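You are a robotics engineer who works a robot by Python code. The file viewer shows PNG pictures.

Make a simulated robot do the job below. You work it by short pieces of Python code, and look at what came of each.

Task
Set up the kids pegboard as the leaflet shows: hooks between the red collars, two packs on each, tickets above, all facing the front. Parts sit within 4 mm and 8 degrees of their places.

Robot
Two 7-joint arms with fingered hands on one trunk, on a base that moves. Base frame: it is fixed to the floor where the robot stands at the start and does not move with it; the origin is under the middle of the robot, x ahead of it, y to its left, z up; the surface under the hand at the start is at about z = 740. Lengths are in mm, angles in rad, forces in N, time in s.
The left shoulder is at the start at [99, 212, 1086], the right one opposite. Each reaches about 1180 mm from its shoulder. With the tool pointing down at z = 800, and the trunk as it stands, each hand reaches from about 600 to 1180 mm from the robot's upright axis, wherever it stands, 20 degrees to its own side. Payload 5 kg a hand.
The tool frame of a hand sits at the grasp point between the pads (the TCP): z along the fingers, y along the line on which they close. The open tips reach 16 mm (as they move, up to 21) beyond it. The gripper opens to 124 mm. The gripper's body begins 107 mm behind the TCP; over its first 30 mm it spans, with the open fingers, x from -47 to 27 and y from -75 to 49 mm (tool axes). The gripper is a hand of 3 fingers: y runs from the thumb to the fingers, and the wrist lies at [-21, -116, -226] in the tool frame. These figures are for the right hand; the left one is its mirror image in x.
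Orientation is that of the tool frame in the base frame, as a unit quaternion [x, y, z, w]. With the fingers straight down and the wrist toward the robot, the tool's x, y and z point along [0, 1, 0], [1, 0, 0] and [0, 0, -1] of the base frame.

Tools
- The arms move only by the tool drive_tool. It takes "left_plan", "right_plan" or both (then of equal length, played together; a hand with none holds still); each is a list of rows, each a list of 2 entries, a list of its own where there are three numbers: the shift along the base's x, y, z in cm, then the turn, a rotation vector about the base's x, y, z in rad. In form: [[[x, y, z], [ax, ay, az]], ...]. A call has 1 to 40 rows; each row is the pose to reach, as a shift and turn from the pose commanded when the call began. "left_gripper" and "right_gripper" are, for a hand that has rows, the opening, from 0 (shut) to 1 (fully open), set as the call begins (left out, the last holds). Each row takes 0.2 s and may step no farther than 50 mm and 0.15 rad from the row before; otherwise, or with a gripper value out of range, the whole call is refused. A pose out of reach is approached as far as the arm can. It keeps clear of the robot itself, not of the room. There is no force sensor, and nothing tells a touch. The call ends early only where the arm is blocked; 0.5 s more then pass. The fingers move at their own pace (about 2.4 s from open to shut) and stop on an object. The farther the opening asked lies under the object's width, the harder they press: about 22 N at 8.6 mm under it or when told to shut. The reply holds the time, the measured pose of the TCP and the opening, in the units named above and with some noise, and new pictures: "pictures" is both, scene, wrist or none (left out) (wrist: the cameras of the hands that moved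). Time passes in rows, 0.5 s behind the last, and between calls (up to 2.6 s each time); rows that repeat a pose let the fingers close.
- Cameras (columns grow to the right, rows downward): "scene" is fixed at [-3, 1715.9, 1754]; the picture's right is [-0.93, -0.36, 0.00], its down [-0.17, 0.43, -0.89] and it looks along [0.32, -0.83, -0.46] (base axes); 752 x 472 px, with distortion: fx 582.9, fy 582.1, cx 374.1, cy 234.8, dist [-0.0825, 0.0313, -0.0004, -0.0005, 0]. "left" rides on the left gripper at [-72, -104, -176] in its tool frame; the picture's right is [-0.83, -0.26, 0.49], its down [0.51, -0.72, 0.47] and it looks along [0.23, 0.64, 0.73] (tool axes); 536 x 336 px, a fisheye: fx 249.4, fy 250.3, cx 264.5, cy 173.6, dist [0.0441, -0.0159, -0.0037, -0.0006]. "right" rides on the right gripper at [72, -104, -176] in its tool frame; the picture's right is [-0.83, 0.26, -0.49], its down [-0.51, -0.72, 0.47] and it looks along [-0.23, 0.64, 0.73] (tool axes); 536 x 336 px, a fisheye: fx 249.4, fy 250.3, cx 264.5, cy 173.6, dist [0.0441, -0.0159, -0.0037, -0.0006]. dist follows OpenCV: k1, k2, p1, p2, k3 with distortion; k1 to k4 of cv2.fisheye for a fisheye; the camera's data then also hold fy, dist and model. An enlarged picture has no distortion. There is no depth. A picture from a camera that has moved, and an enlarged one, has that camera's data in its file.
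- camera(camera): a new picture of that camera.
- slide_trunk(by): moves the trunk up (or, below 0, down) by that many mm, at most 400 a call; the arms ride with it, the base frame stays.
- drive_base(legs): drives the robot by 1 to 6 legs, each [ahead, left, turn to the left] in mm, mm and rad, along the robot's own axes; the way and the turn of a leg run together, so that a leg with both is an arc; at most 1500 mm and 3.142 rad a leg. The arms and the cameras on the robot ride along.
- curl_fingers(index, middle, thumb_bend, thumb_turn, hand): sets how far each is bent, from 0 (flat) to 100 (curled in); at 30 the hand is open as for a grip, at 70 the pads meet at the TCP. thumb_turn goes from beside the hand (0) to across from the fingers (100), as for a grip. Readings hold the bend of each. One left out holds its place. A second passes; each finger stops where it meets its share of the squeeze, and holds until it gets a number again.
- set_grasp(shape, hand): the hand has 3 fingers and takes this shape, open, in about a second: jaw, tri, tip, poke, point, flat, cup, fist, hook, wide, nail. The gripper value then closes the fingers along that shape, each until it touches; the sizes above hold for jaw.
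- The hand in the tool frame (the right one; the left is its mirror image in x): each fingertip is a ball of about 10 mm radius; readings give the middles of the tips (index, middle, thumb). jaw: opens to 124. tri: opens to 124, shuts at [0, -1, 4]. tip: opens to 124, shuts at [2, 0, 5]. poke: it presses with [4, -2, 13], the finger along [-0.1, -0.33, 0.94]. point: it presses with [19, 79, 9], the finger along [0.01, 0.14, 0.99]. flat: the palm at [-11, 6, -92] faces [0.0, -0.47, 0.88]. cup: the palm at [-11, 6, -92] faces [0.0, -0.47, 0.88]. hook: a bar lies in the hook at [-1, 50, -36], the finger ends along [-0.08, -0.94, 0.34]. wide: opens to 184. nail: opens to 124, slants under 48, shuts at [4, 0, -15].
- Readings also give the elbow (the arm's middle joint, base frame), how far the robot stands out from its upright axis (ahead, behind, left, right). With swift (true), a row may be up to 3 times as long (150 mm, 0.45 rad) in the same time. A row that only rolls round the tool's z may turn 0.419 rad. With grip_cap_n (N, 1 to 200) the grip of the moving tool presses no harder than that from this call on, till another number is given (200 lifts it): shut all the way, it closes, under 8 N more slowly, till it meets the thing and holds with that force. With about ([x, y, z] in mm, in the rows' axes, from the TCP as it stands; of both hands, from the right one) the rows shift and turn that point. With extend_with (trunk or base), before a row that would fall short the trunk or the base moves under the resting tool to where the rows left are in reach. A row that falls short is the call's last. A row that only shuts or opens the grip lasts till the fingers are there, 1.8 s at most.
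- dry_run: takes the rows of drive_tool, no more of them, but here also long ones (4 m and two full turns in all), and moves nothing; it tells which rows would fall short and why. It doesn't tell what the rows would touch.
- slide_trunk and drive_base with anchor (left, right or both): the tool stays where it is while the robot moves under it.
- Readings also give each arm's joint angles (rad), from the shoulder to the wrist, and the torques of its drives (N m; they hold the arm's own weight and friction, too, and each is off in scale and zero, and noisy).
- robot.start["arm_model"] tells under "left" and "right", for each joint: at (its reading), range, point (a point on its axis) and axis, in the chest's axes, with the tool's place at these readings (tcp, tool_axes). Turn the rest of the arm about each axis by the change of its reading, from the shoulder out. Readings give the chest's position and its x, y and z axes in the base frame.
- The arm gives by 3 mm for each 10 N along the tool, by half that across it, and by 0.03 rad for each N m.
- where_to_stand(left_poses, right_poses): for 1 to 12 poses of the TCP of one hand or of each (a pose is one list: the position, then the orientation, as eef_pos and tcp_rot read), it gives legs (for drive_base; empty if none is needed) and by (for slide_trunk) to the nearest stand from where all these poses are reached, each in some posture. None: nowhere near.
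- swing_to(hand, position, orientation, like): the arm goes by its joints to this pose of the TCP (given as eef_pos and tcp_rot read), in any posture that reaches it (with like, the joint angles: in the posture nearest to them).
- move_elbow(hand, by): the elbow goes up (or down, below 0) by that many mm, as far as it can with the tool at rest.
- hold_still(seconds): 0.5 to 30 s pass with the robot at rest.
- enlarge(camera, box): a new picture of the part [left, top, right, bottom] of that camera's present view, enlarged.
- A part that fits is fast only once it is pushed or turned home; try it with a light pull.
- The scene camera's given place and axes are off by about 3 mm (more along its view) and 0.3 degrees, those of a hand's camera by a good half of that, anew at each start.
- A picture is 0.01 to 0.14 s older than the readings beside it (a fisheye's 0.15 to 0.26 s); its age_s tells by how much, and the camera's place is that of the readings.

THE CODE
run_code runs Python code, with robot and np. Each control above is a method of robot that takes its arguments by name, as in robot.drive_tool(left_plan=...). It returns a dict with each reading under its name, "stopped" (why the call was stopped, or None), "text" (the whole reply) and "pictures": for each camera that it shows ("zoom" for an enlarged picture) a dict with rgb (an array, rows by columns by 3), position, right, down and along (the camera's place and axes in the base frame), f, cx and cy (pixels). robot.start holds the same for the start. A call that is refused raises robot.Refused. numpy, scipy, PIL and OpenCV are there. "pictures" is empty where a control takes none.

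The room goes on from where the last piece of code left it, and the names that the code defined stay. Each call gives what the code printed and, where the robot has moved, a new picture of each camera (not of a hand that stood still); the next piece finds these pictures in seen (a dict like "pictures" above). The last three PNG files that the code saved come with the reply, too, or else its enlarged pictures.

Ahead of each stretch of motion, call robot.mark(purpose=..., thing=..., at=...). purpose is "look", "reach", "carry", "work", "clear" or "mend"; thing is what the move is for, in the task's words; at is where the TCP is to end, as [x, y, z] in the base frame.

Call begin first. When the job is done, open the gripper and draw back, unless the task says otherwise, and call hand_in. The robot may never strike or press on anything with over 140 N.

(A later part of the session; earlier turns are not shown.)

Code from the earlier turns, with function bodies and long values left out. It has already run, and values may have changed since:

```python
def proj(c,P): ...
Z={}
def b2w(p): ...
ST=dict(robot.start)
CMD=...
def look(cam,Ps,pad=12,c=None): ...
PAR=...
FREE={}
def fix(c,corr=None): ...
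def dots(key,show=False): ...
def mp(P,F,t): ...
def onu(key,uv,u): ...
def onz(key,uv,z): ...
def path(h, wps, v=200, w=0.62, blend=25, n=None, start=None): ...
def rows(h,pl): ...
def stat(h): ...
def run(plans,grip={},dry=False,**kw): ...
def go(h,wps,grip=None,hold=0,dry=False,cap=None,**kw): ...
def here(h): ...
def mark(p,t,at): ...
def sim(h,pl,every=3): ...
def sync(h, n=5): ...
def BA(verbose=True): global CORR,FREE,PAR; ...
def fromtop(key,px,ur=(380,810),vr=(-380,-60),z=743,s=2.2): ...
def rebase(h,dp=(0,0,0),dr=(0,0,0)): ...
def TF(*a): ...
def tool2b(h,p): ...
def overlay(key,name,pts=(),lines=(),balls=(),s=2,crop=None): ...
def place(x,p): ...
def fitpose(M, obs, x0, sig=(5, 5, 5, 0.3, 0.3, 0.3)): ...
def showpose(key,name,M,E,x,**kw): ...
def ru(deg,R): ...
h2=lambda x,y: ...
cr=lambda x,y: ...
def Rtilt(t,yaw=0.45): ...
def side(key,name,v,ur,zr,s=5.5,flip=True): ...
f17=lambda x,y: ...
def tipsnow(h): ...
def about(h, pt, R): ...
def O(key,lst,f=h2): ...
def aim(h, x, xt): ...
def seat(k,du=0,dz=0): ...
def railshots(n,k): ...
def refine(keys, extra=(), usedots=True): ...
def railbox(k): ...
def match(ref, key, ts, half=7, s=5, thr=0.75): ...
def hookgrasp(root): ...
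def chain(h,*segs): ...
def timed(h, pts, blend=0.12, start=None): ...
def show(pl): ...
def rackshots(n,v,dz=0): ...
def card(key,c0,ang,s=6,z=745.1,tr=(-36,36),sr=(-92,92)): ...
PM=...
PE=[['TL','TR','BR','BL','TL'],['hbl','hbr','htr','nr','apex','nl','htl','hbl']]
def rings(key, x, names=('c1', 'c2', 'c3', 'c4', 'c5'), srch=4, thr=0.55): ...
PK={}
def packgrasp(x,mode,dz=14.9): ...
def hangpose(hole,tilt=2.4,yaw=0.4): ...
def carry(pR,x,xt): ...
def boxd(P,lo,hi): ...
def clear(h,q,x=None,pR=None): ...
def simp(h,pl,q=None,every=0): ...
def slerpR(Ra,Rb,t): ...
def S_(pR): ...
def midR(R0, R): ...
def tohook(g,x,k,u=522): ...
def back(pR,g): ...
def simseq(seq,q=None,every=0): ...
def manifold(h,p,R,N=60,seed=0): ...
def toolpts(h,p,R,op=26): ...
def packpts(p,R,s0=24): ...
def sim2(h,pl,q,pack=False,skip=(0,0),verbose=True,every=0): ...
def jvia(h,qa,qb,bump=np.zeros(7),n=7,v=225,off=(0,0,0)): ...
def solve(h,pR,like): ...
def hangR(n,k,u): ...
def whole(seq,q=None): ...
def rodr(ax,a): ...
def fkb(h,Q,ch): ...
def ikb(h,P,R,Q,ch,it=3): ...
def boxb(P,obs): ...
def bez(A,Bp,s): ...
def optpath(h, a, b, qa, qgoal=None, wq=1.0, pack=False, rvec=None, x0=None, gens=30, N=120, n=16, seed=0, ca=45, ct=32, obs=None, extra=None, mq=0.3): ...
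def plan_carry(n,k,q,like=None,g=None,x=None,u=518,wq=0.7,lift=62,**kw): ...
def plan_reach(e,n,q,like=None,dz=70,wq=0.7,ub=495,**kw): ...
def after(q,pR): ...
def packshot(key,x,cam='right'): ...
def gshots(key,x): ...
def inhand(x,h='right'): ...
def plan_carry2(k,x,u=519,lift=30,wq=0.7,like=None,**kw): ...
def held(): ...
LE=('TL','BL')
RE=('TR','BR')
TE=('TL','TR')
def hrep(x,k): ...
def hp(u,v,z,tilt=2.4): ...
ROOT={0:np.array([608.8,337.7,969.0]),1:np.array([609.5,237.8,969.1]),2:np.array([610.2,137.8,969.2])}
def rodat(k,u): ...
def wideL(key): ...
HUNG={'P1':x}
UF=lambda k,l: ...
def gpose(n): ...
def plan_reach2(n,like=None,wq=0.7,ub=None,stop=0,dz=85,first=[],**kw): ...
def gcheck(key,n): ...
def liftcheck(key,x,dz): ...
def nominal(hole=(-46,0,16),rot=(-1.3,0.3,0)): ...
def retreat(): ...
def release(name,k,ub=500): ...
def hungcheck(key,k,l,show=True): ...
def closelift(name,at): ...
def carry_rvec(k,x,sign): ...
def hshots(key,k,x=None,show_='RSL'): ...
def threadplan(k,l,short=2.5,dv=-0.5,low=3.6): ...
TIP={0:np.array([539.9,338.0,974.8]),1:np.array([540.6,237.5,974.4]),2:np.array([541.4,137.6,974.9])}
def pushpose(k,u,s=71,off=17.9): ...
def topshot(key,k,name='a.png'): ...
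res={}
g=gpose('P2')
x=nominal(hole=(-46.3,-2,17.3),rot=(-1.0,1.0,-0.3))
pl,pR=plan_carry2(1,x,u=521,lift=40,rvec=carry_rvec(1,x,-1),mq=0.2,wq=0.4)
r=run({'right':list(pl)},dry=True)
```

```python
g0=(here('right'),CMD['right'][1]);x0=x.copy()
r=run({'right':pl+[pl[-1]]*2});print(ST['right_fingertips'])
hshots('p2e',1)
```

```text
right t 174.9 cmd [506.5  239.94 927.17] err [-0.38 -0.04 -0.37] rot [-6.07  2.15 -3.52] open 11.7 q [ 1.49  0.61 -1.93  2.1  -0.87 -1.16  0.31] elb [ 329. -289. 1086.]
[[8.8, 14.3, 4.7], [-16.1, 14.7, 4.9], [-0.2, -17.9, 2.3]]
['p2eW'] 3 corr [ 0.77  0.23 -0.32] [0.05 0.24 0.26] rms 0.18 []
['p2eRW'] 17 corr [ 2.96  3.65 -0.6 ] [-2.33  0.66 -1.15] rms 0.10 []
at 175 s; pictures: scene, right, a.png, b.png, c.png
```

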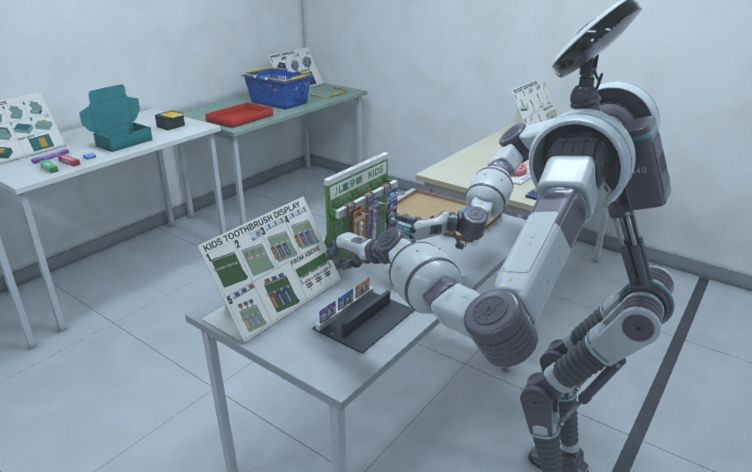

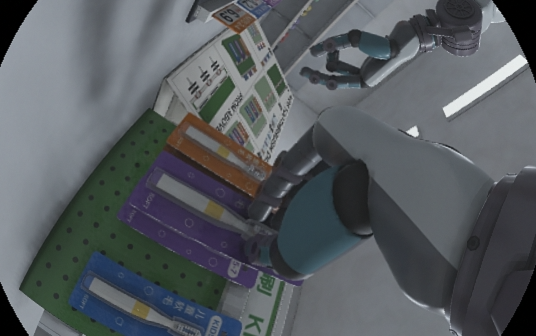

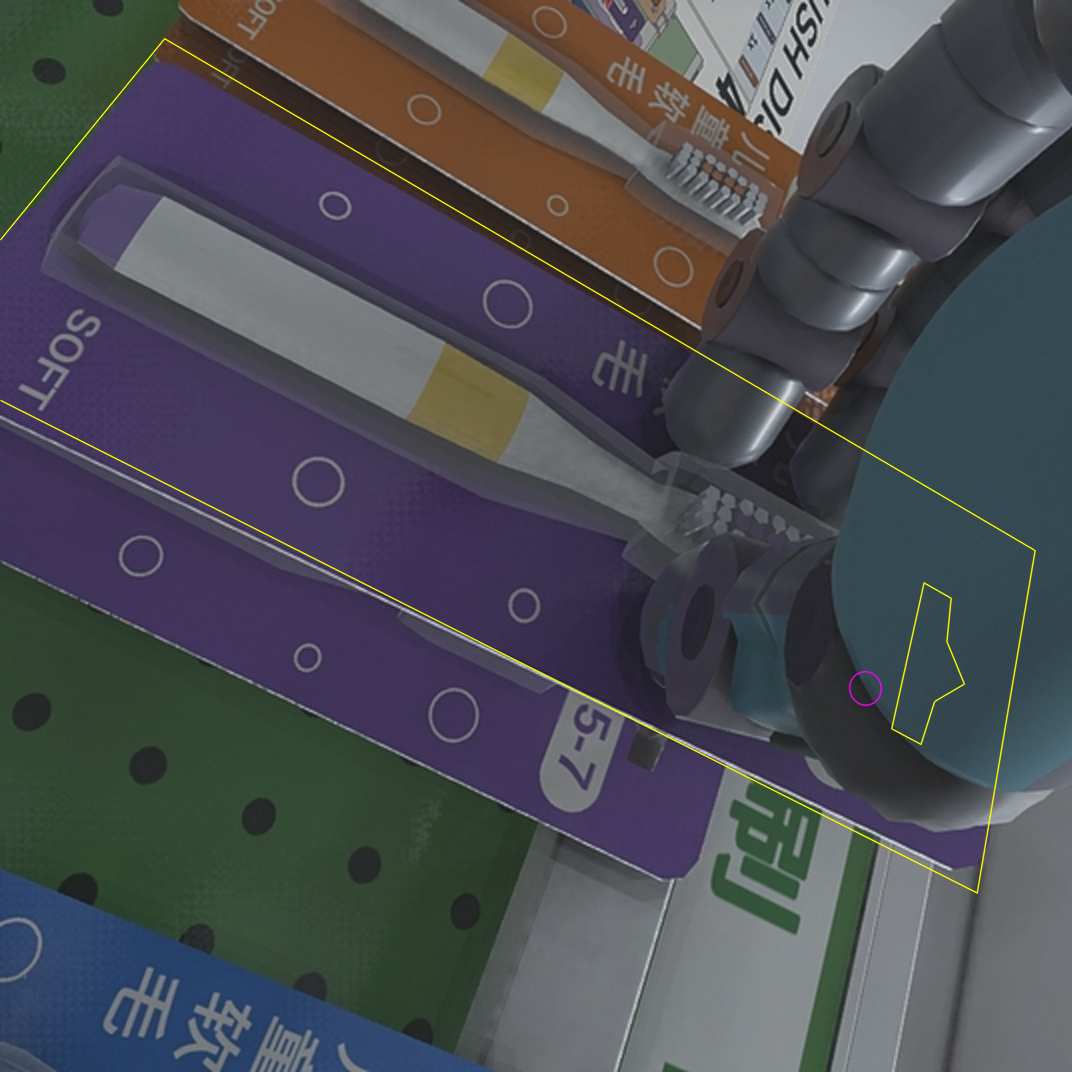

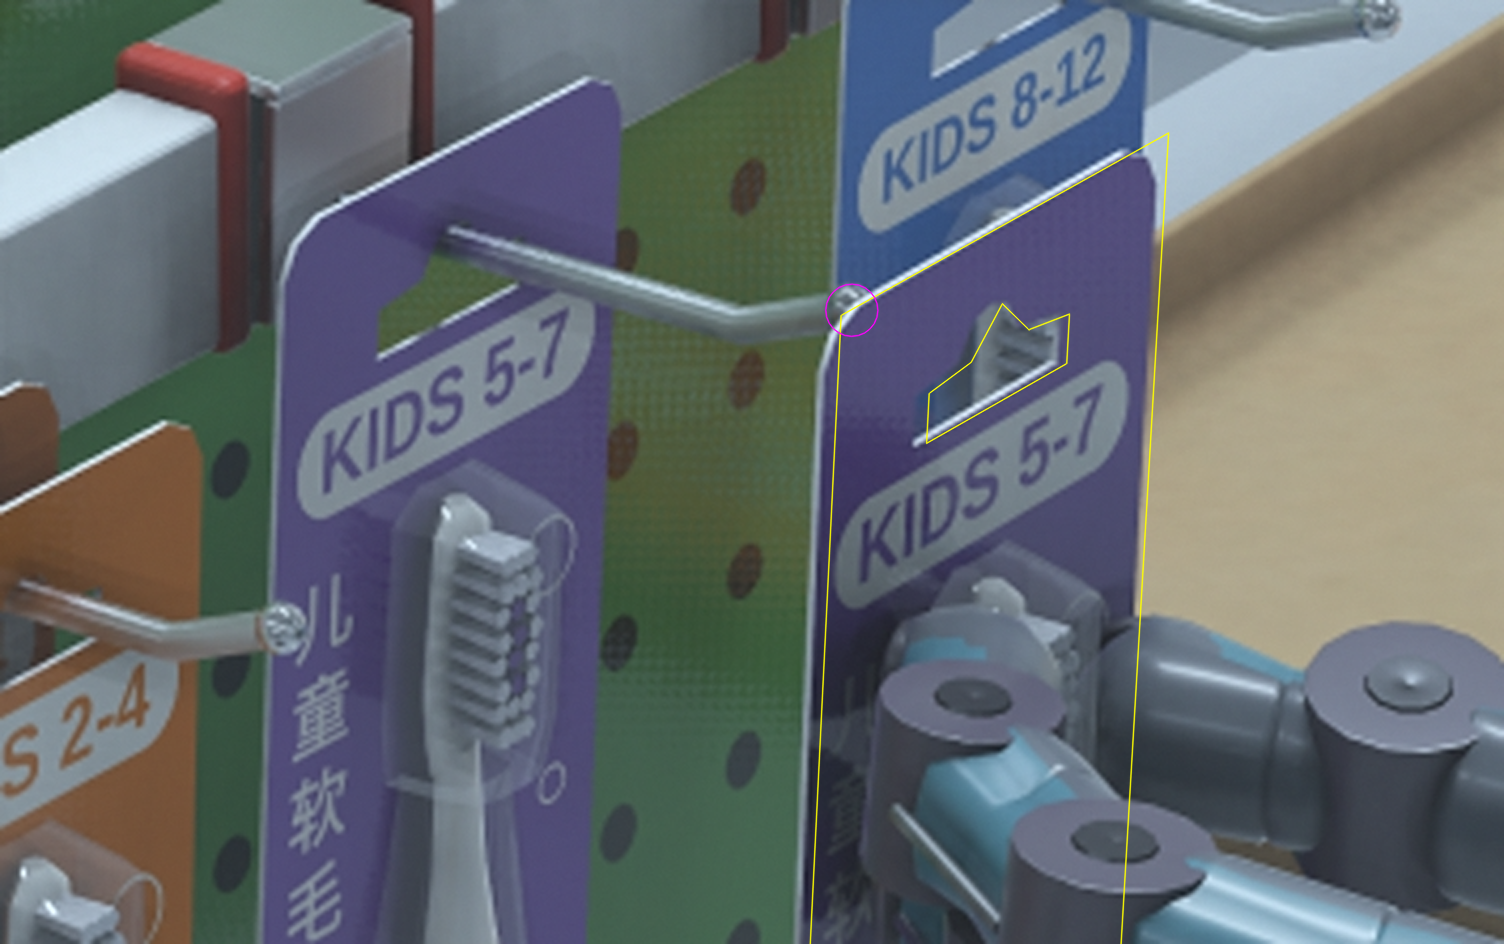

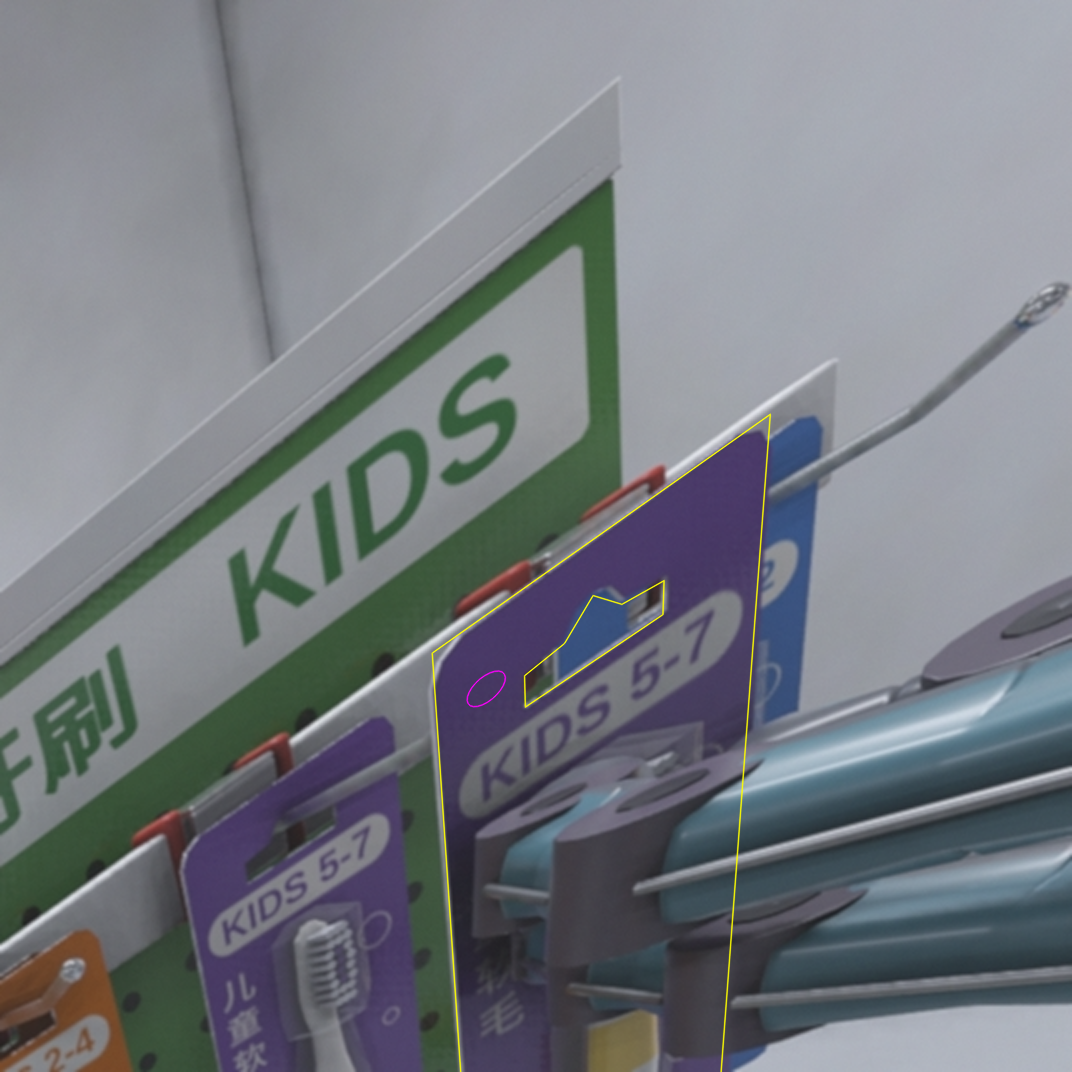

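```python
def likeL(key,ref='p1hW'):
    for f in ('position','right','down','along'): Z[key][f]=Z[ref][f].copy()
likeL('p2eL');likeL('p2eW')
print([np.round(proj(fix(Z['p2eW']),b2w(mp(PAR,FREE,o[1])))-o[2],1) for o in dots('p2eW')])
x=held()
ob=rings('p2eR',x,srch=5)+O('p2eS',[('hbl',(913,447)),('htl',(916,397)),('hbr',(1057,367)),('htr',(1059,318)),(LE,(827,380)),(LE,(806,900)),(RE,(1157,200)),(RE,(1137,600)),(TE,(880,297)),(TE,(1120,158))])+O('p2eL',[('hbl',(525,708)),('hbr',(665,613)),('htl',(523,675)),('htr',(666,580)),(LE,(438,700)),(LE,(463,1060)),(RE,(770,460)),(RE,(749,730)),(TE,(470,629)),(TE,(735,441))])
x=fitpose(PM,ob,x,sig=(9,9,9,.1,.1,.1));inhand(x);hrep(x,1)
g0=(here('right'),CMD['right'][1]);x0=x.copy();pl=threadplan(1,1,short=1.3,low=4.7,dv=-0.3)
for c,n in zip('SL','ab'): showpose('p2e'+c,n+'.png',PM,PE,x,balls=[(TIP[1],2.8),(TIP[2],2.8),(TIP[0],2.8)])
```

```text
[array([0.2, 0.1]), array([ 0.1, -0.1]), array([ 0. , -0.1])]
pos [524.44 237.25 904.07] rot deg [ -0.76 -92.64   0.73] sd [0.35 0.27 0.24] [0.43 0.38 0.42] res [0.47 0.91 0.32 0.97 0.66 0.58 0.5  0.55 0.19 0.11 0.23 0.15 0.18 0.05 0.24 0.39 0.41 0.53 0.88 0.31 0.36 0.02 0.28 0.84]
in hand: hole [-46.17  -1.08  17.48] rot [-0.61  0.75 -1.26]
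hole [521.19 238.41 974.29] hang [521.01 238.48 978.28] tip [540.6 237.5 974.4] tilt 2.6 roll 0.9 yaw -0.0
12 rows [(510, 240, 927), (515, 240, 928), (521, 239, 928), (525, 239, 928), (530, 239, 926), (536, 239, 924), (542, 239, 923), (551, 239, 922), (557, 240, 921), (558, 240, 919), (558, 240, 917), (558, 240, 917)]
at 175 s; pictures: a.png, b.png
```

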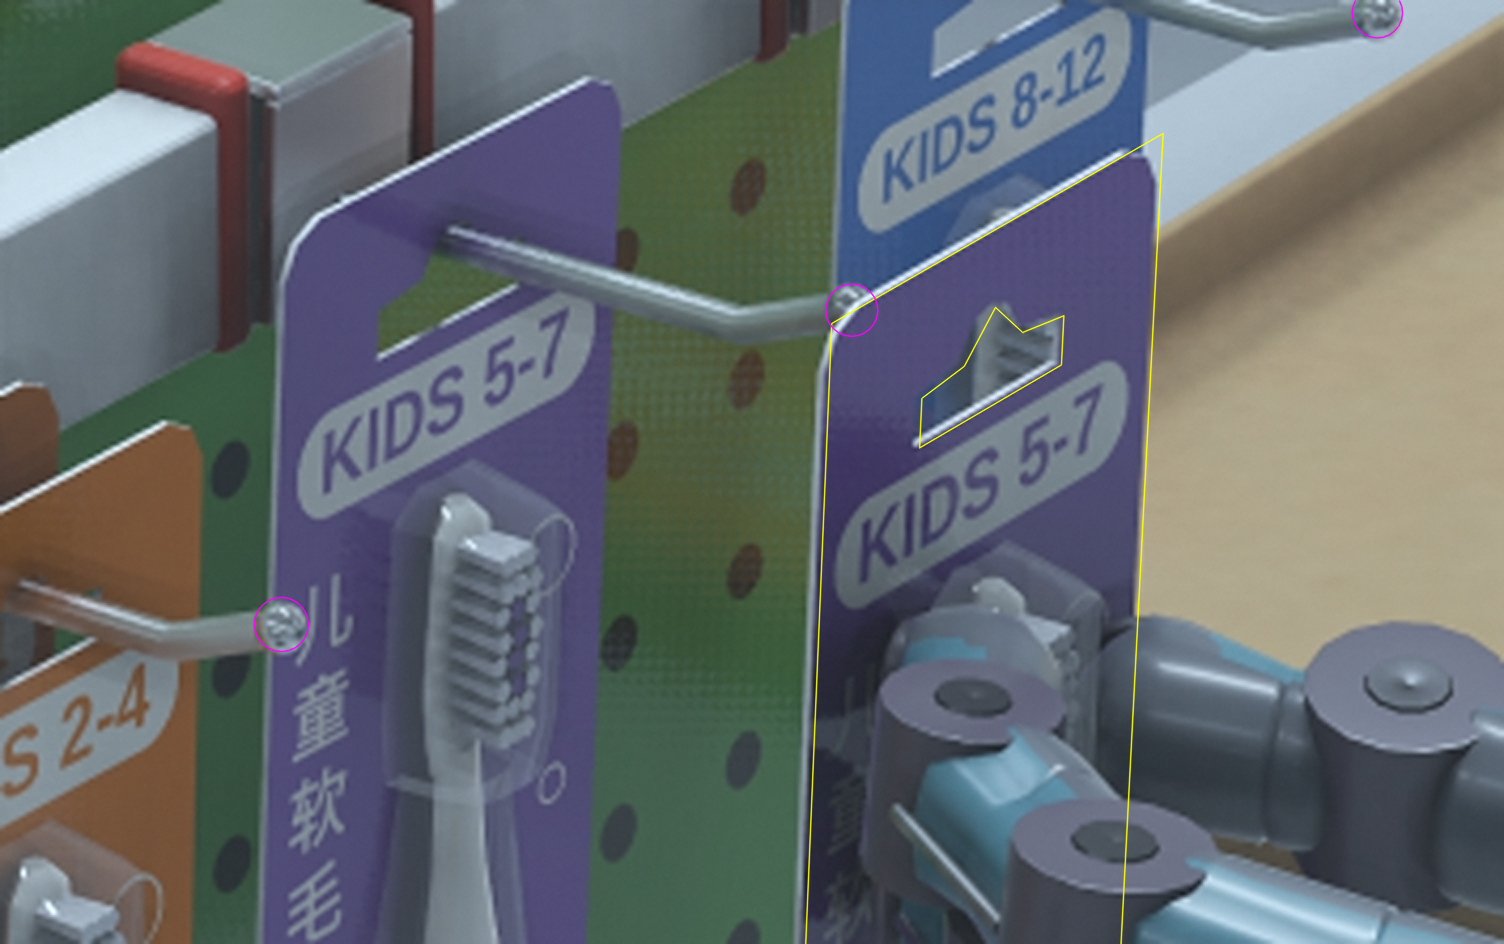

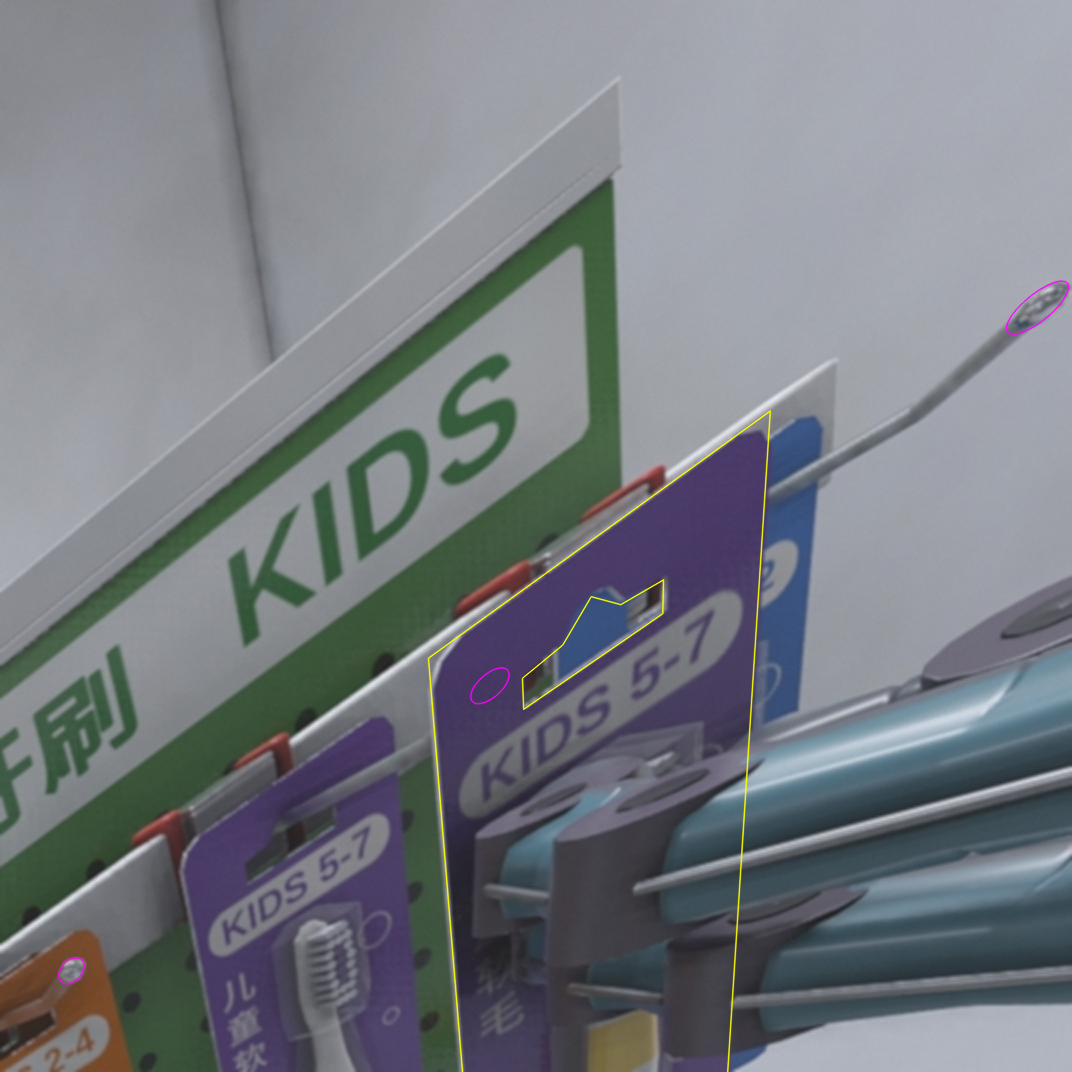

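```python
r=run({'right':pl+[pl[-1]]});topshot('p2g',1,'a.png')
Z['p2gL']=look('left',[place(held(),(s,t,0)) for s in(20,88) for t in(-32,32)]+[TIP[1],TIP[1]+[70,0,0]],5);likeL('p2gL');showpose('p2gL','b.png',PM,PE,held(),balls=[(TIP[1],2.8)]);showpose('p2g','c.png',PM,PE,held(),balls=[(TIP[1],2.8)]);hrep(held(),1)
```

```text
right t 177.6 cmd [557.94 239.52 916.74] err [0.39 0.32 0.56] rot [-4.83  1.67 -0.64] open 11.7 q [ 1.51  0.6  -1.91  1.99 -0.89 -1.07  0.41] elb [ 334. -285. 1093.]
hole [572.85 237.34 963.77] hang [572.68 237.34 967.76] tip [540.6 237.5 974.4] tilt 2.4 roll -0.0 yaw 0.4
at 178 s; pictures: scene, right, a.png, b.png, c.png
```

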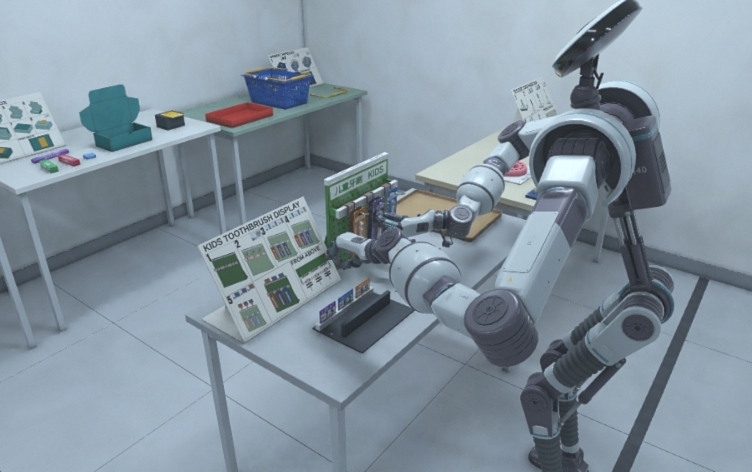

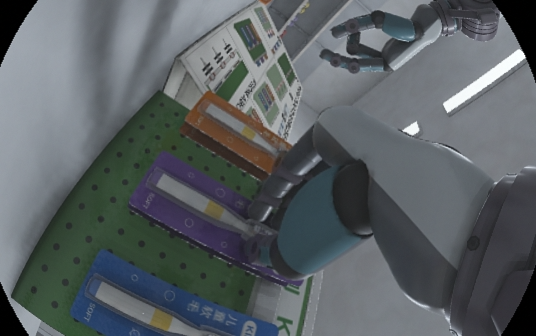

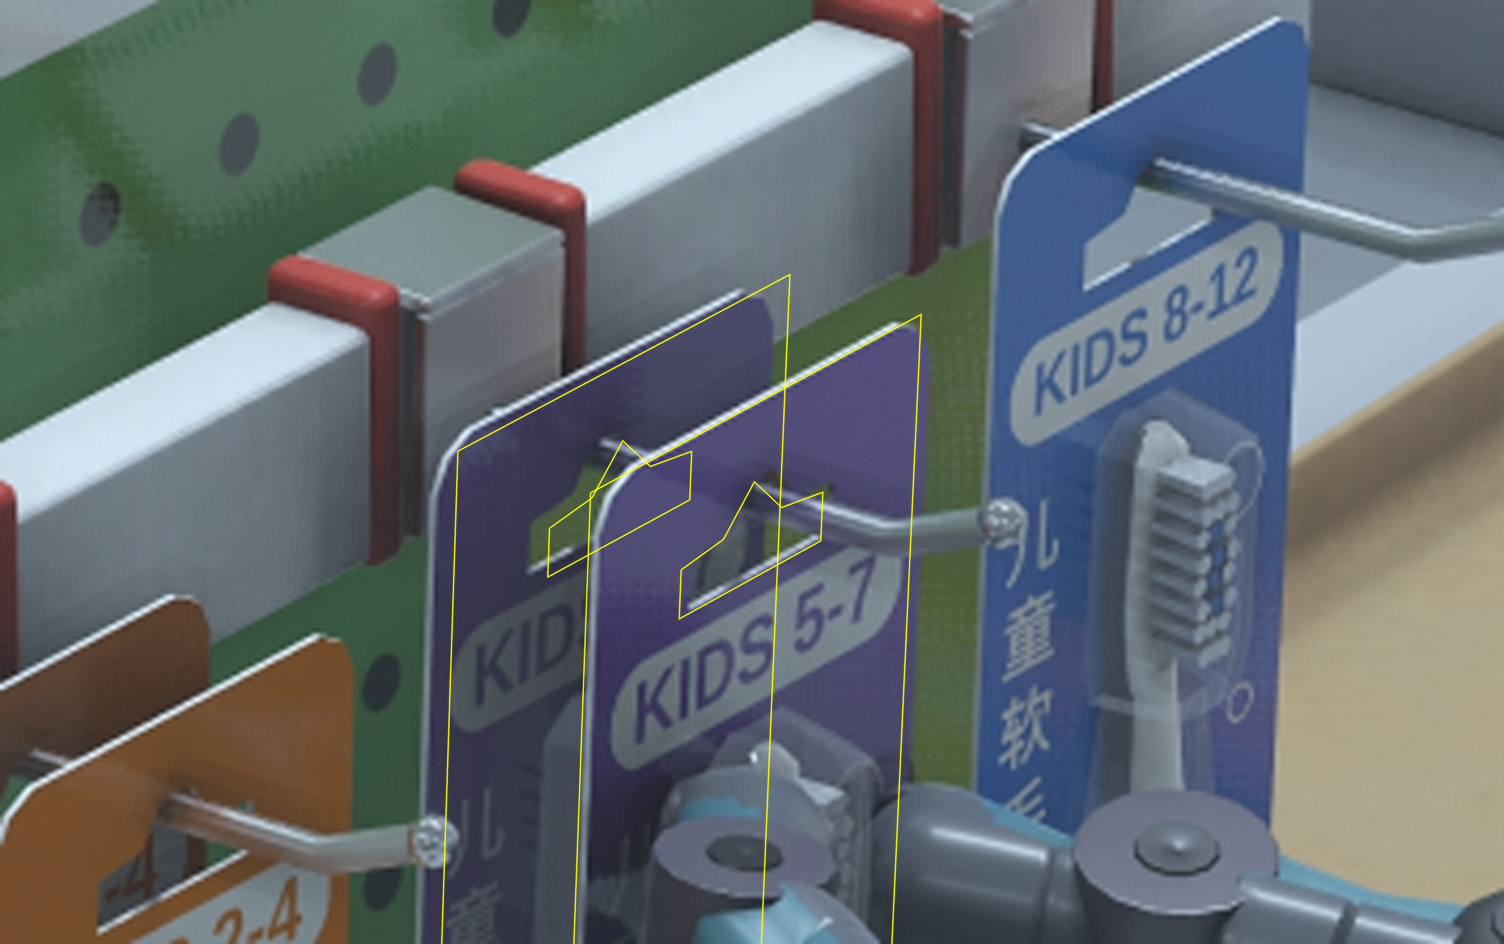

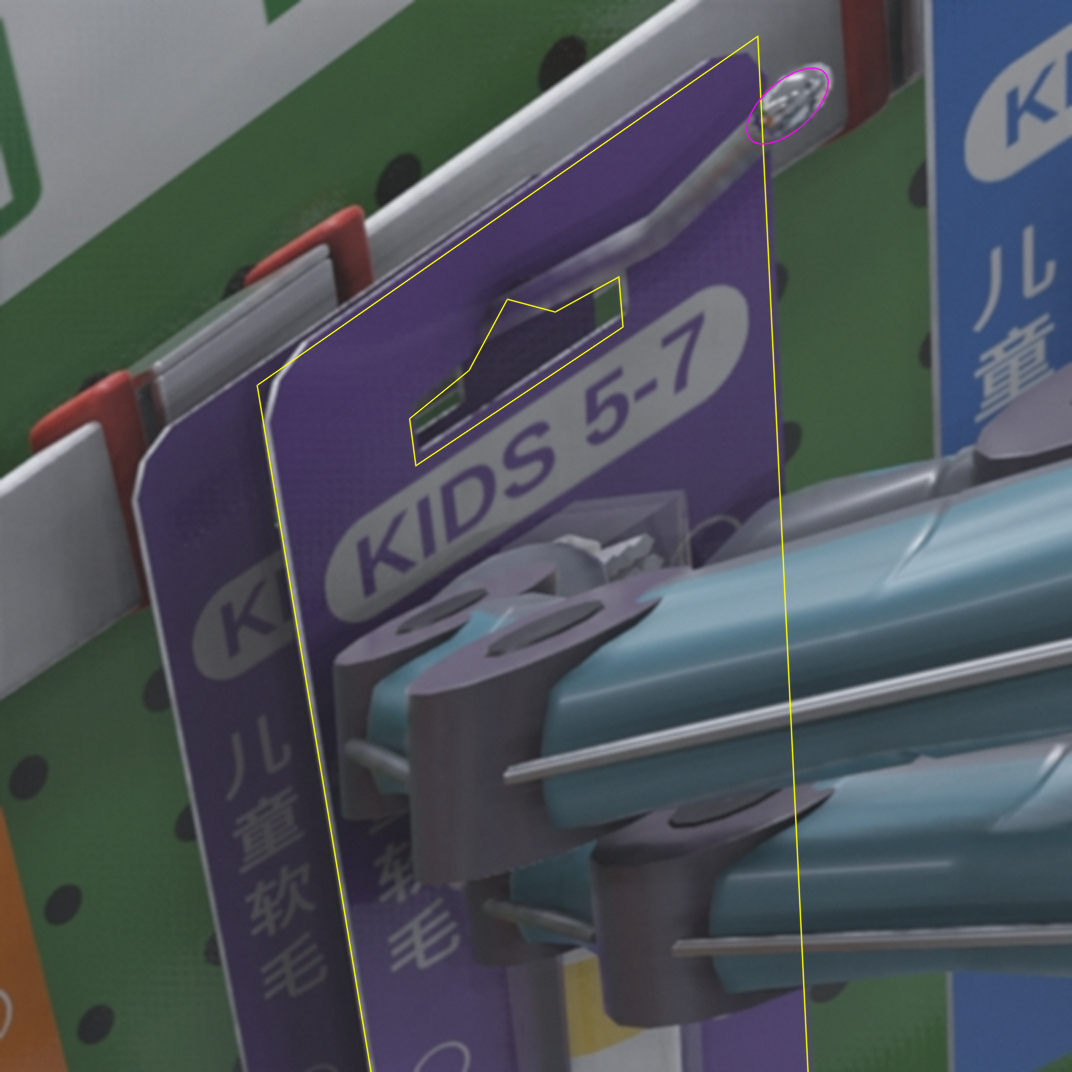

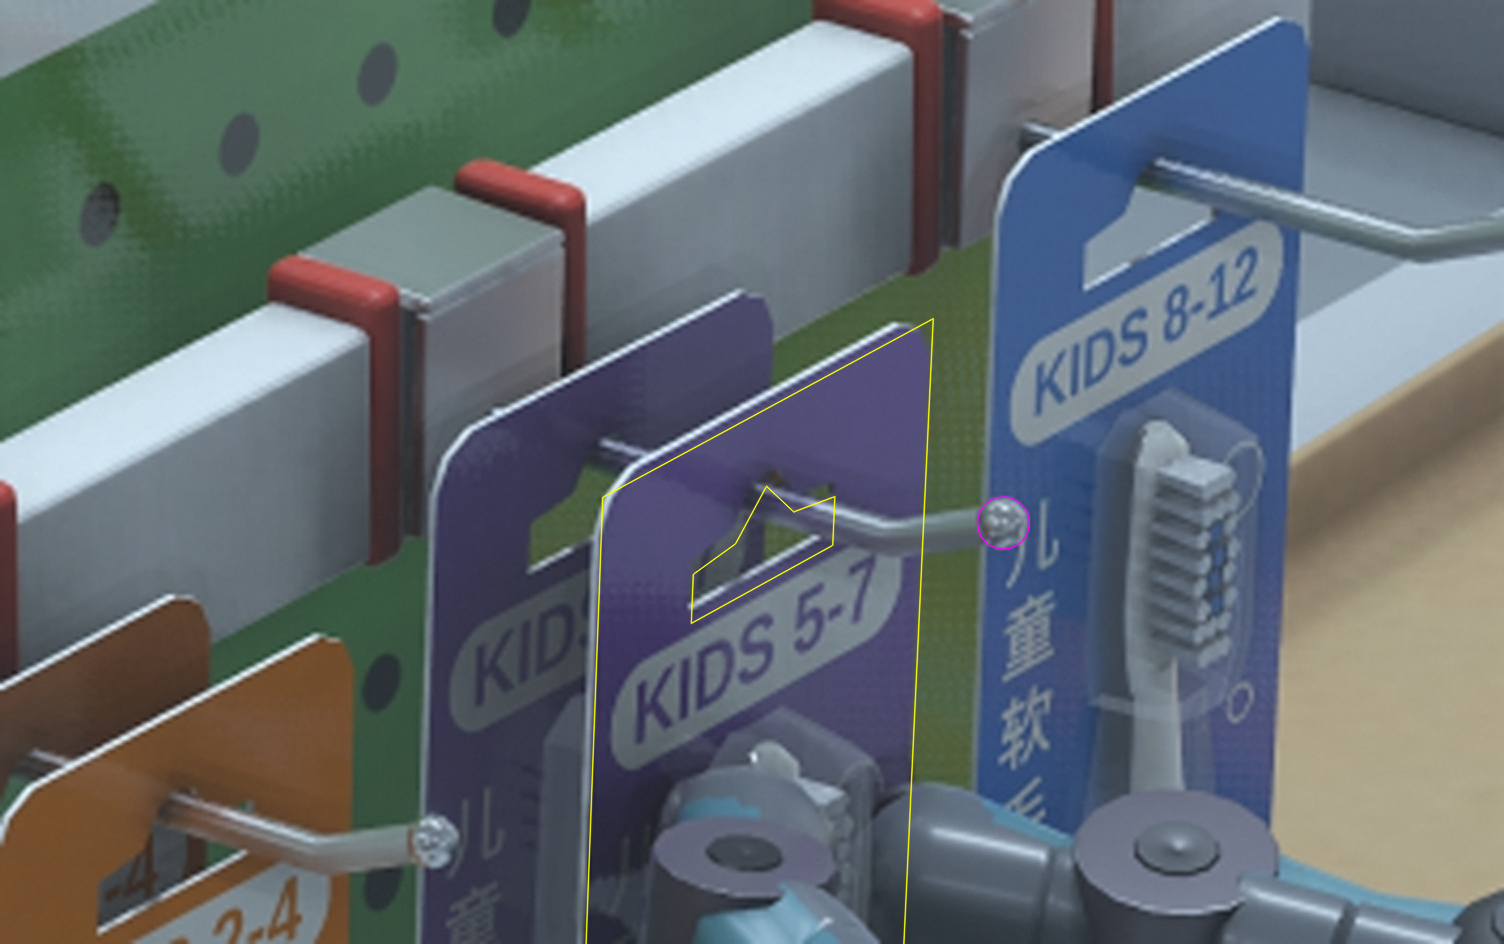

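```python
r=release('second purple pack',1,ub=495)
def hungcheck(key,k,l,show=True,cams='SLR'):
    x=hangpose([UF(k,l),ROOT[k][1],964.1]);P=[place(x,(s,t,0)) for s in(-70,88) for t in(-32,32)];ob=[]
    for c,cam,pad in (('S','scene',2),('L','left',4),('R','right',4)):
        if c not in cams: continue
        try: Z[key+c]=look(cam,P,pad)
        except Exception as e_: print(cam,'no view');continue
        if c=='L': likeL(key+c)
        if c=='R':
            try: Z[key+'RW']=look('right',[[655,v,z] for v in (max(90,TIP[k][1]-150),min(380,TIP[k][1]+120)) for z in (790,940)],2);refine(key+'RW')
            except Exception as e_: print('no dots');continue
        o=rings(key+c,x,srch=5,thr=0.5);print(cam,[a[1] for a in o]);ob+=o
    x1=fitpose(PM,ob,x,sig=(9,9,9,.1,.1,.1));hrep(x1,k);print('centre minus nominal',x1[:3]-x[:3])
    if show:
        for c,n in zip('LR','bc'):
            if key+c in Z: showpose(key+c,n+'.png',PM,PE,x1,balls=[(TIP[k],2.8)])
    return x1
HUNG['P2']=hungcheck('p2h',1,1);topshot('p2i',1,'a.png')
```

```text
6 rows [(558, 240, 917), (554, 240, 917), (541, 240, 917), (516, 240, 917), (499, 240, 917), (495, 240, 917)]
right t 180.1 cmd [495.   239.52 916.74] err [-0.39 -0.91 -0.34] rot [-4.91  1.62  2.16] open 29.6 q [ 1.47  0.61 -1.94  2.1  -0.91 -1.17  0.33] elb [ 322. -288. 1076.]
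scene ['c2', 'c3', 'c4', 'c5']
left ['c1', 'c2', 'c3', 'c4', 'c5']
['p2hRW'] 23 corr [2.34 3.13 0.36] [-1.99  1.01 -1.12] rms 0.09 []
right ['c1', 'c2', 'c3', 'c4', 'c5']
pos [578.73 238.36 894.12] rot deg [ -0.38 -92.05  -2.4 ] sd [0.34 0.23 0.17] [0.72 0.68 0.67] res [0.1  0.38 0.57 0.77 0.05 0.27 0.38 0.37 0.54 0.48 0.44 0.15 0.41 0.31]
hole [576.18 236.83 964.36] hang [576.03 236.74 968.35] tip [540.6 237.5 974.4] tilt 2.1 roll -1.2 yaw -1.7
centre minus nominal [1.63 0.54 0.26]
at 180 s; pictures: scene, right, b.png, c.png, a.png
```

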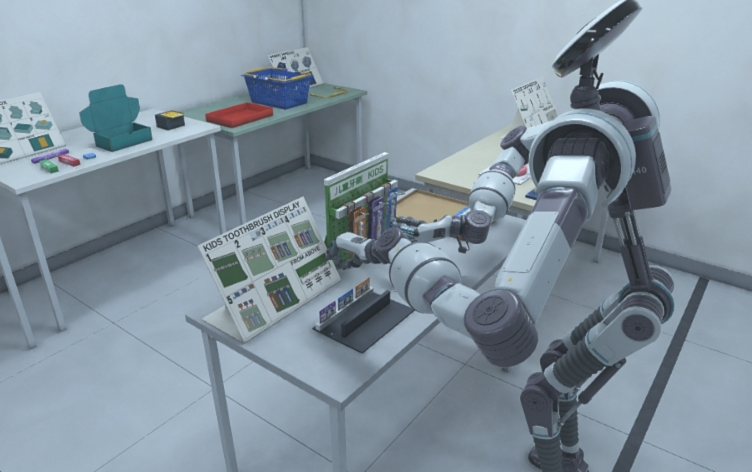

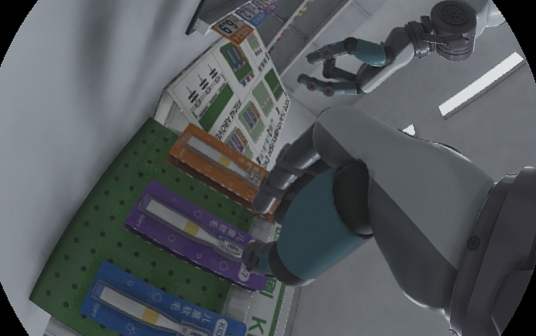

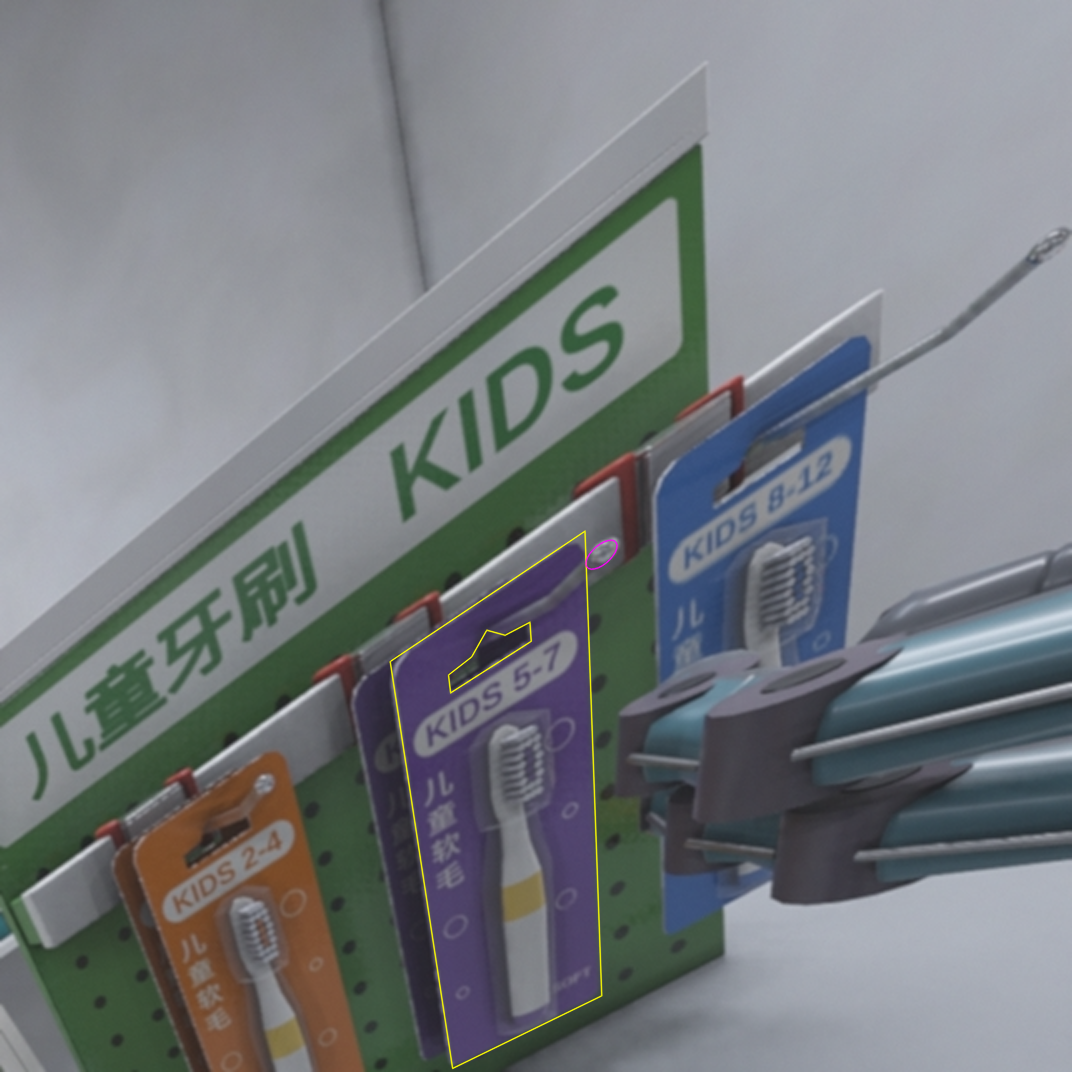

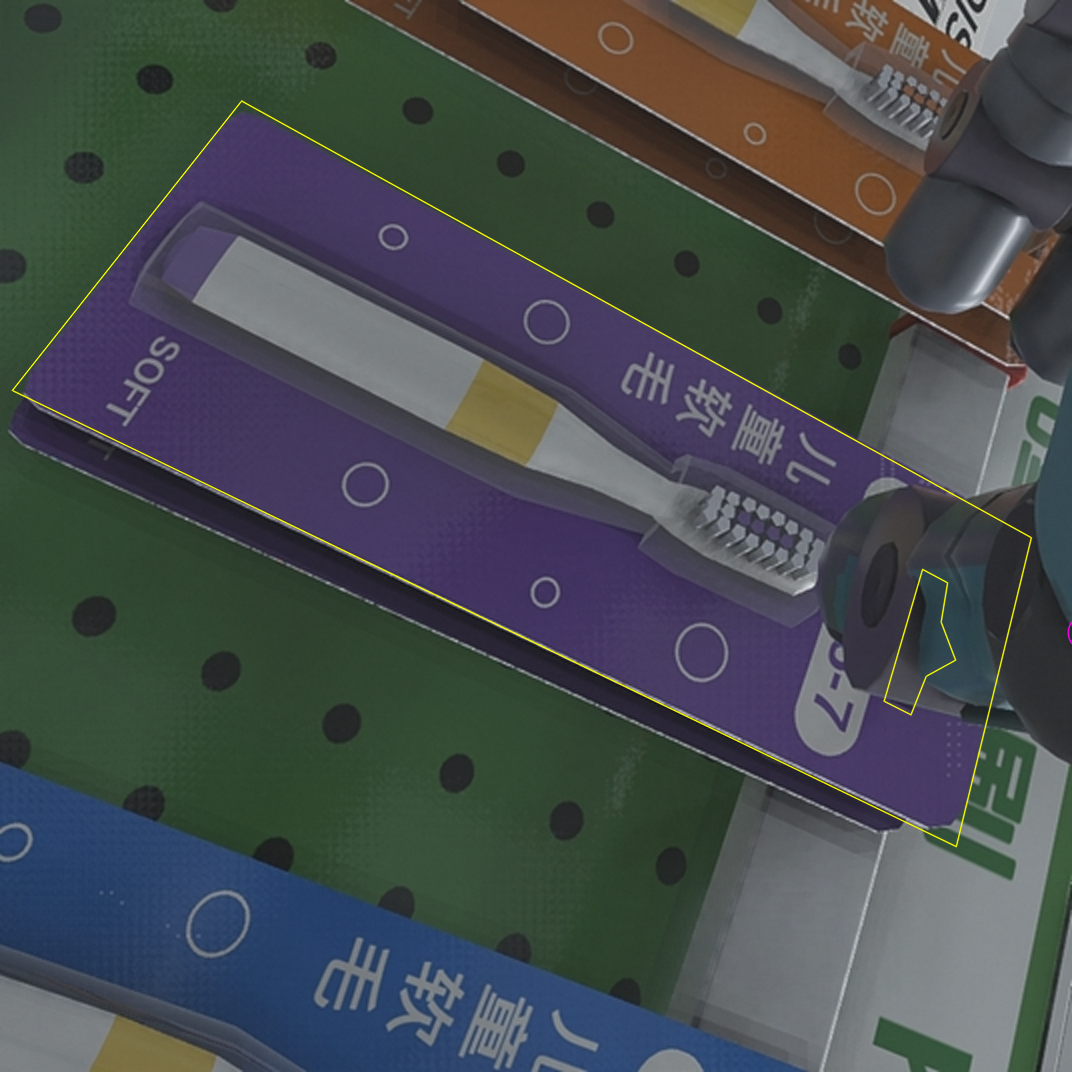

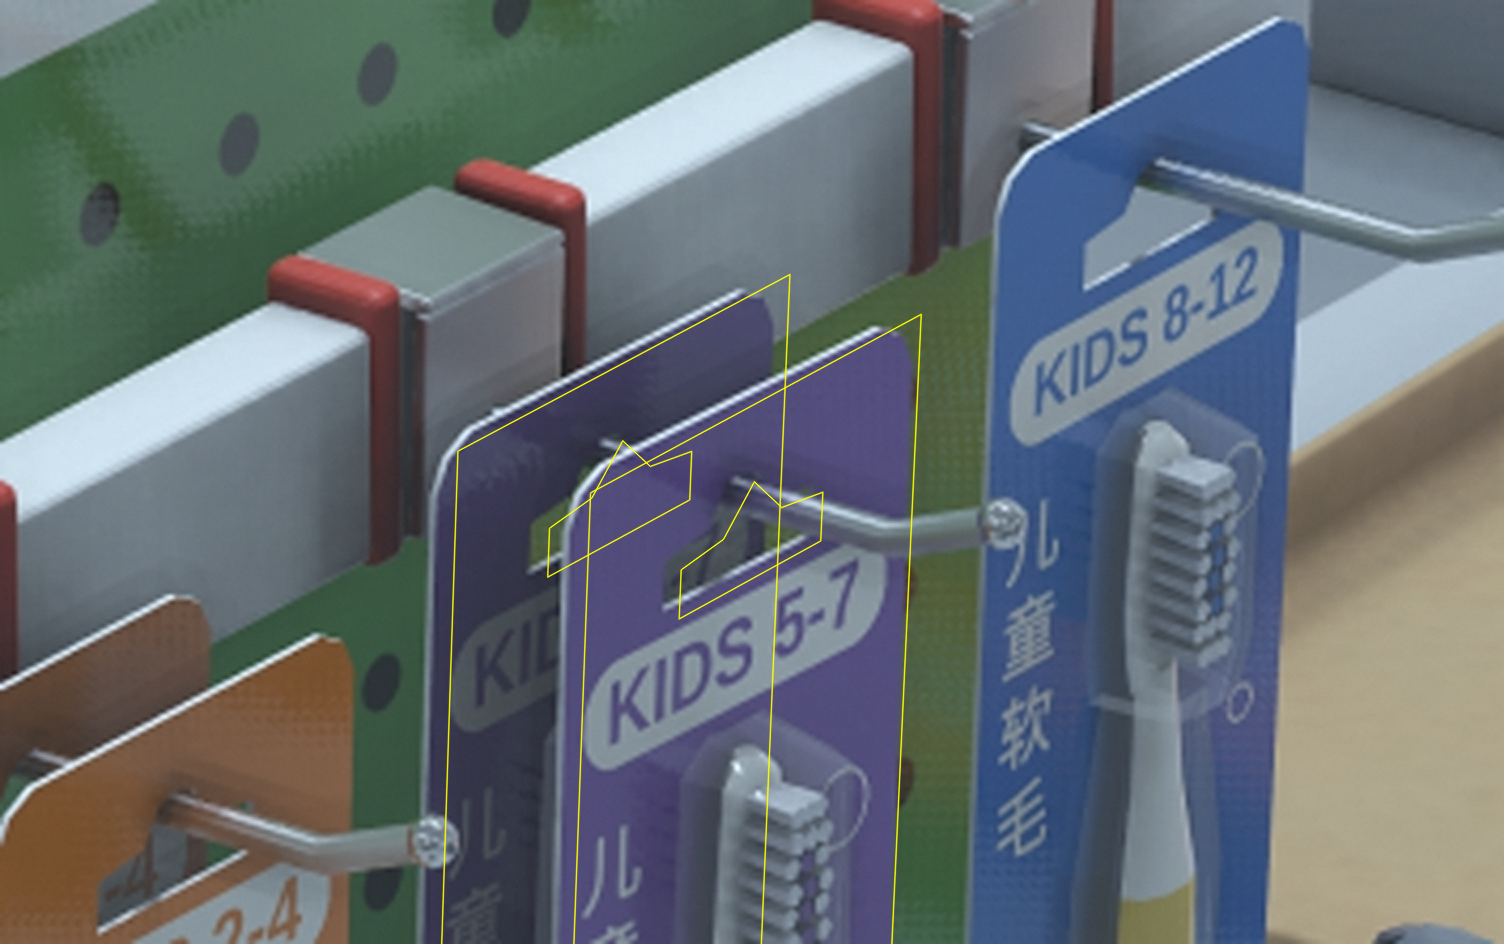

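```python
pl,g=plan_reach2('B2',dz=80,mq=0.25,wq=0.5,gens=34)
q,_=sim2('right',pl,np.array(ST['right_joint angles']),skip=(3,7),every=3)
r=run({'right':list(pl)},dry=True)
```

```text
cost 7.3 margin 0.36 arm 70 tool 32 x [ 0.26 -0.96 -0.51  0.06 -0.51 -0.22  0.07 -0.04  0.15 -0.02  0.13  0.09]
n 24 err 0.0 margin 0.36 dq 0.22 | arm 66 cam-table r0 | tool 32 fing-packs r3 q [ 1.93  0.82 -2.2   1.33 -1.11  1.5   0.42] elb [ 320. -375. 1249.]
24 rows [(498, 220, 911), (502, 184, 901), (507, 147, 891), (511, 111, 882), (514, 78, 875), (517, 46, 868), (519, 16, 863), (520, -12, 858), (522, -39, 854), (523, -64, 851), (523, -89, 849), (524, -113, 847), (524, -136, 845), (524, -158, 844), (525, -181, 843), (525, -204, 843), (525, -226, 841), (526, -240, 828), (526, -242, 803), (526, -242, 783), (526, -242, 772), (526, -242, 765), (526, -242, 762), (526, -242, 762)]
   0 [498. 220. 911.] [ 1.5   0.67 -1.96  2.11 -0.91 -1.09  0.36] m0.40 [ 317. -314. 1093.] 66 cam-table
   3 [511. 111. 882.] [ 1.7   0.97 -2.07  2.15 -0.92 -0.53  0.52] m0.37 [ 260. -427. 1190.] 77 cam-tray
   6 [519.  16. 863.] [ 1.79  1.16 -2.01  2.05 -1.01  0.11  0.64] m0.46 [ 199. -480. 1231.] 119 cam-tray
   9 [523. -64. 851.] [ 1.91  1.17 -2.01  1.89 -0.98  0.65  0.62] m0.56 [ 198. -484. 1257.] 143 hand-tray
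   12 [ 524. -136.  845.] [ 2.    1.09 -2.06  1.71 -1.    1.08  0.59] m0.51 [ 233. -461. 1277.] 156 hand-tray
   15 [ 525. -204.  843.] [ 2.05  0.96 -2.14  1.53 -1.05  1.44  0.53] m0.43 [ 279. -422. 1289.] 161 hand-tray
   18 [ 526. -242.  803.] [ 1.99  0.86 -2.2   1.39 -1.11  1.55  0.45] m0.37 [ 312. -387. 1272.] 119 hand-tray
   21 [ 526. -242.  765.] [ 1.93  0.83 -2.2   1.33 -1.11  1.51  0.42] m0.36 [ 320. -376. 1251.] 81 hand-tray
n 24 err 0.0 margin 0.36 dq 0.22 | arm 66 cam-table r0 | tool 32 fing-packs r3 q [ 1.93  0.82 -2.2   1.33 -1.11  1.5   0.42] elb [ 320. -375. 1249.]
24 rows: every row is in reach
right fingertips at the last pose, as now bent (base frame): [[411.0, -381.0, 758.0], [418.0, -358.0, 757.0], [461.0, -386.0, 759.0]]
at 180 s; pictures: scene
```

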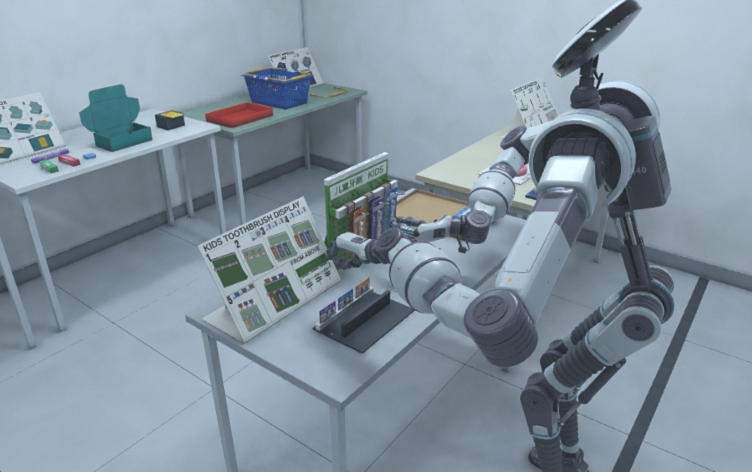

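```python
mark('reach','second blue pack',g[0])
r=run({'right':pl+[pl[-1]]})
x=gcheck('b2b','B2')
```

```text
right t 185.5 cmd [ 525.93 -242.2   761.8 ] err [ 0.37 -0.23  0.2 ] rot [-3.98 -2.04  7.31] open 29.6 q [ 1.89  0.84 -2.13  1.33 -1.16  1.53  0.43] elb [ 314. -379. 1238.]
[[ 502.22 -250.88  758.18]
 [ 502.39 -226.87  757.19]
 [ 551.2  -241.79  758.55]]
pos [ 525.14 -264.65  745.03] rot deg [ 0.   -0.   90.56] sd [1.05 0.32 1.83] [0.17 0.17 0.56] res [0.14 0.16 0.24 0.14]
tips on card (s,t,h) [[ 13.99  22.78  13.15]
 [ 38.    22.38  12.15]
 [ 22.6  -26.28  13.51]]
at 186 s; pictures: scene, right, a.png, b.png
```

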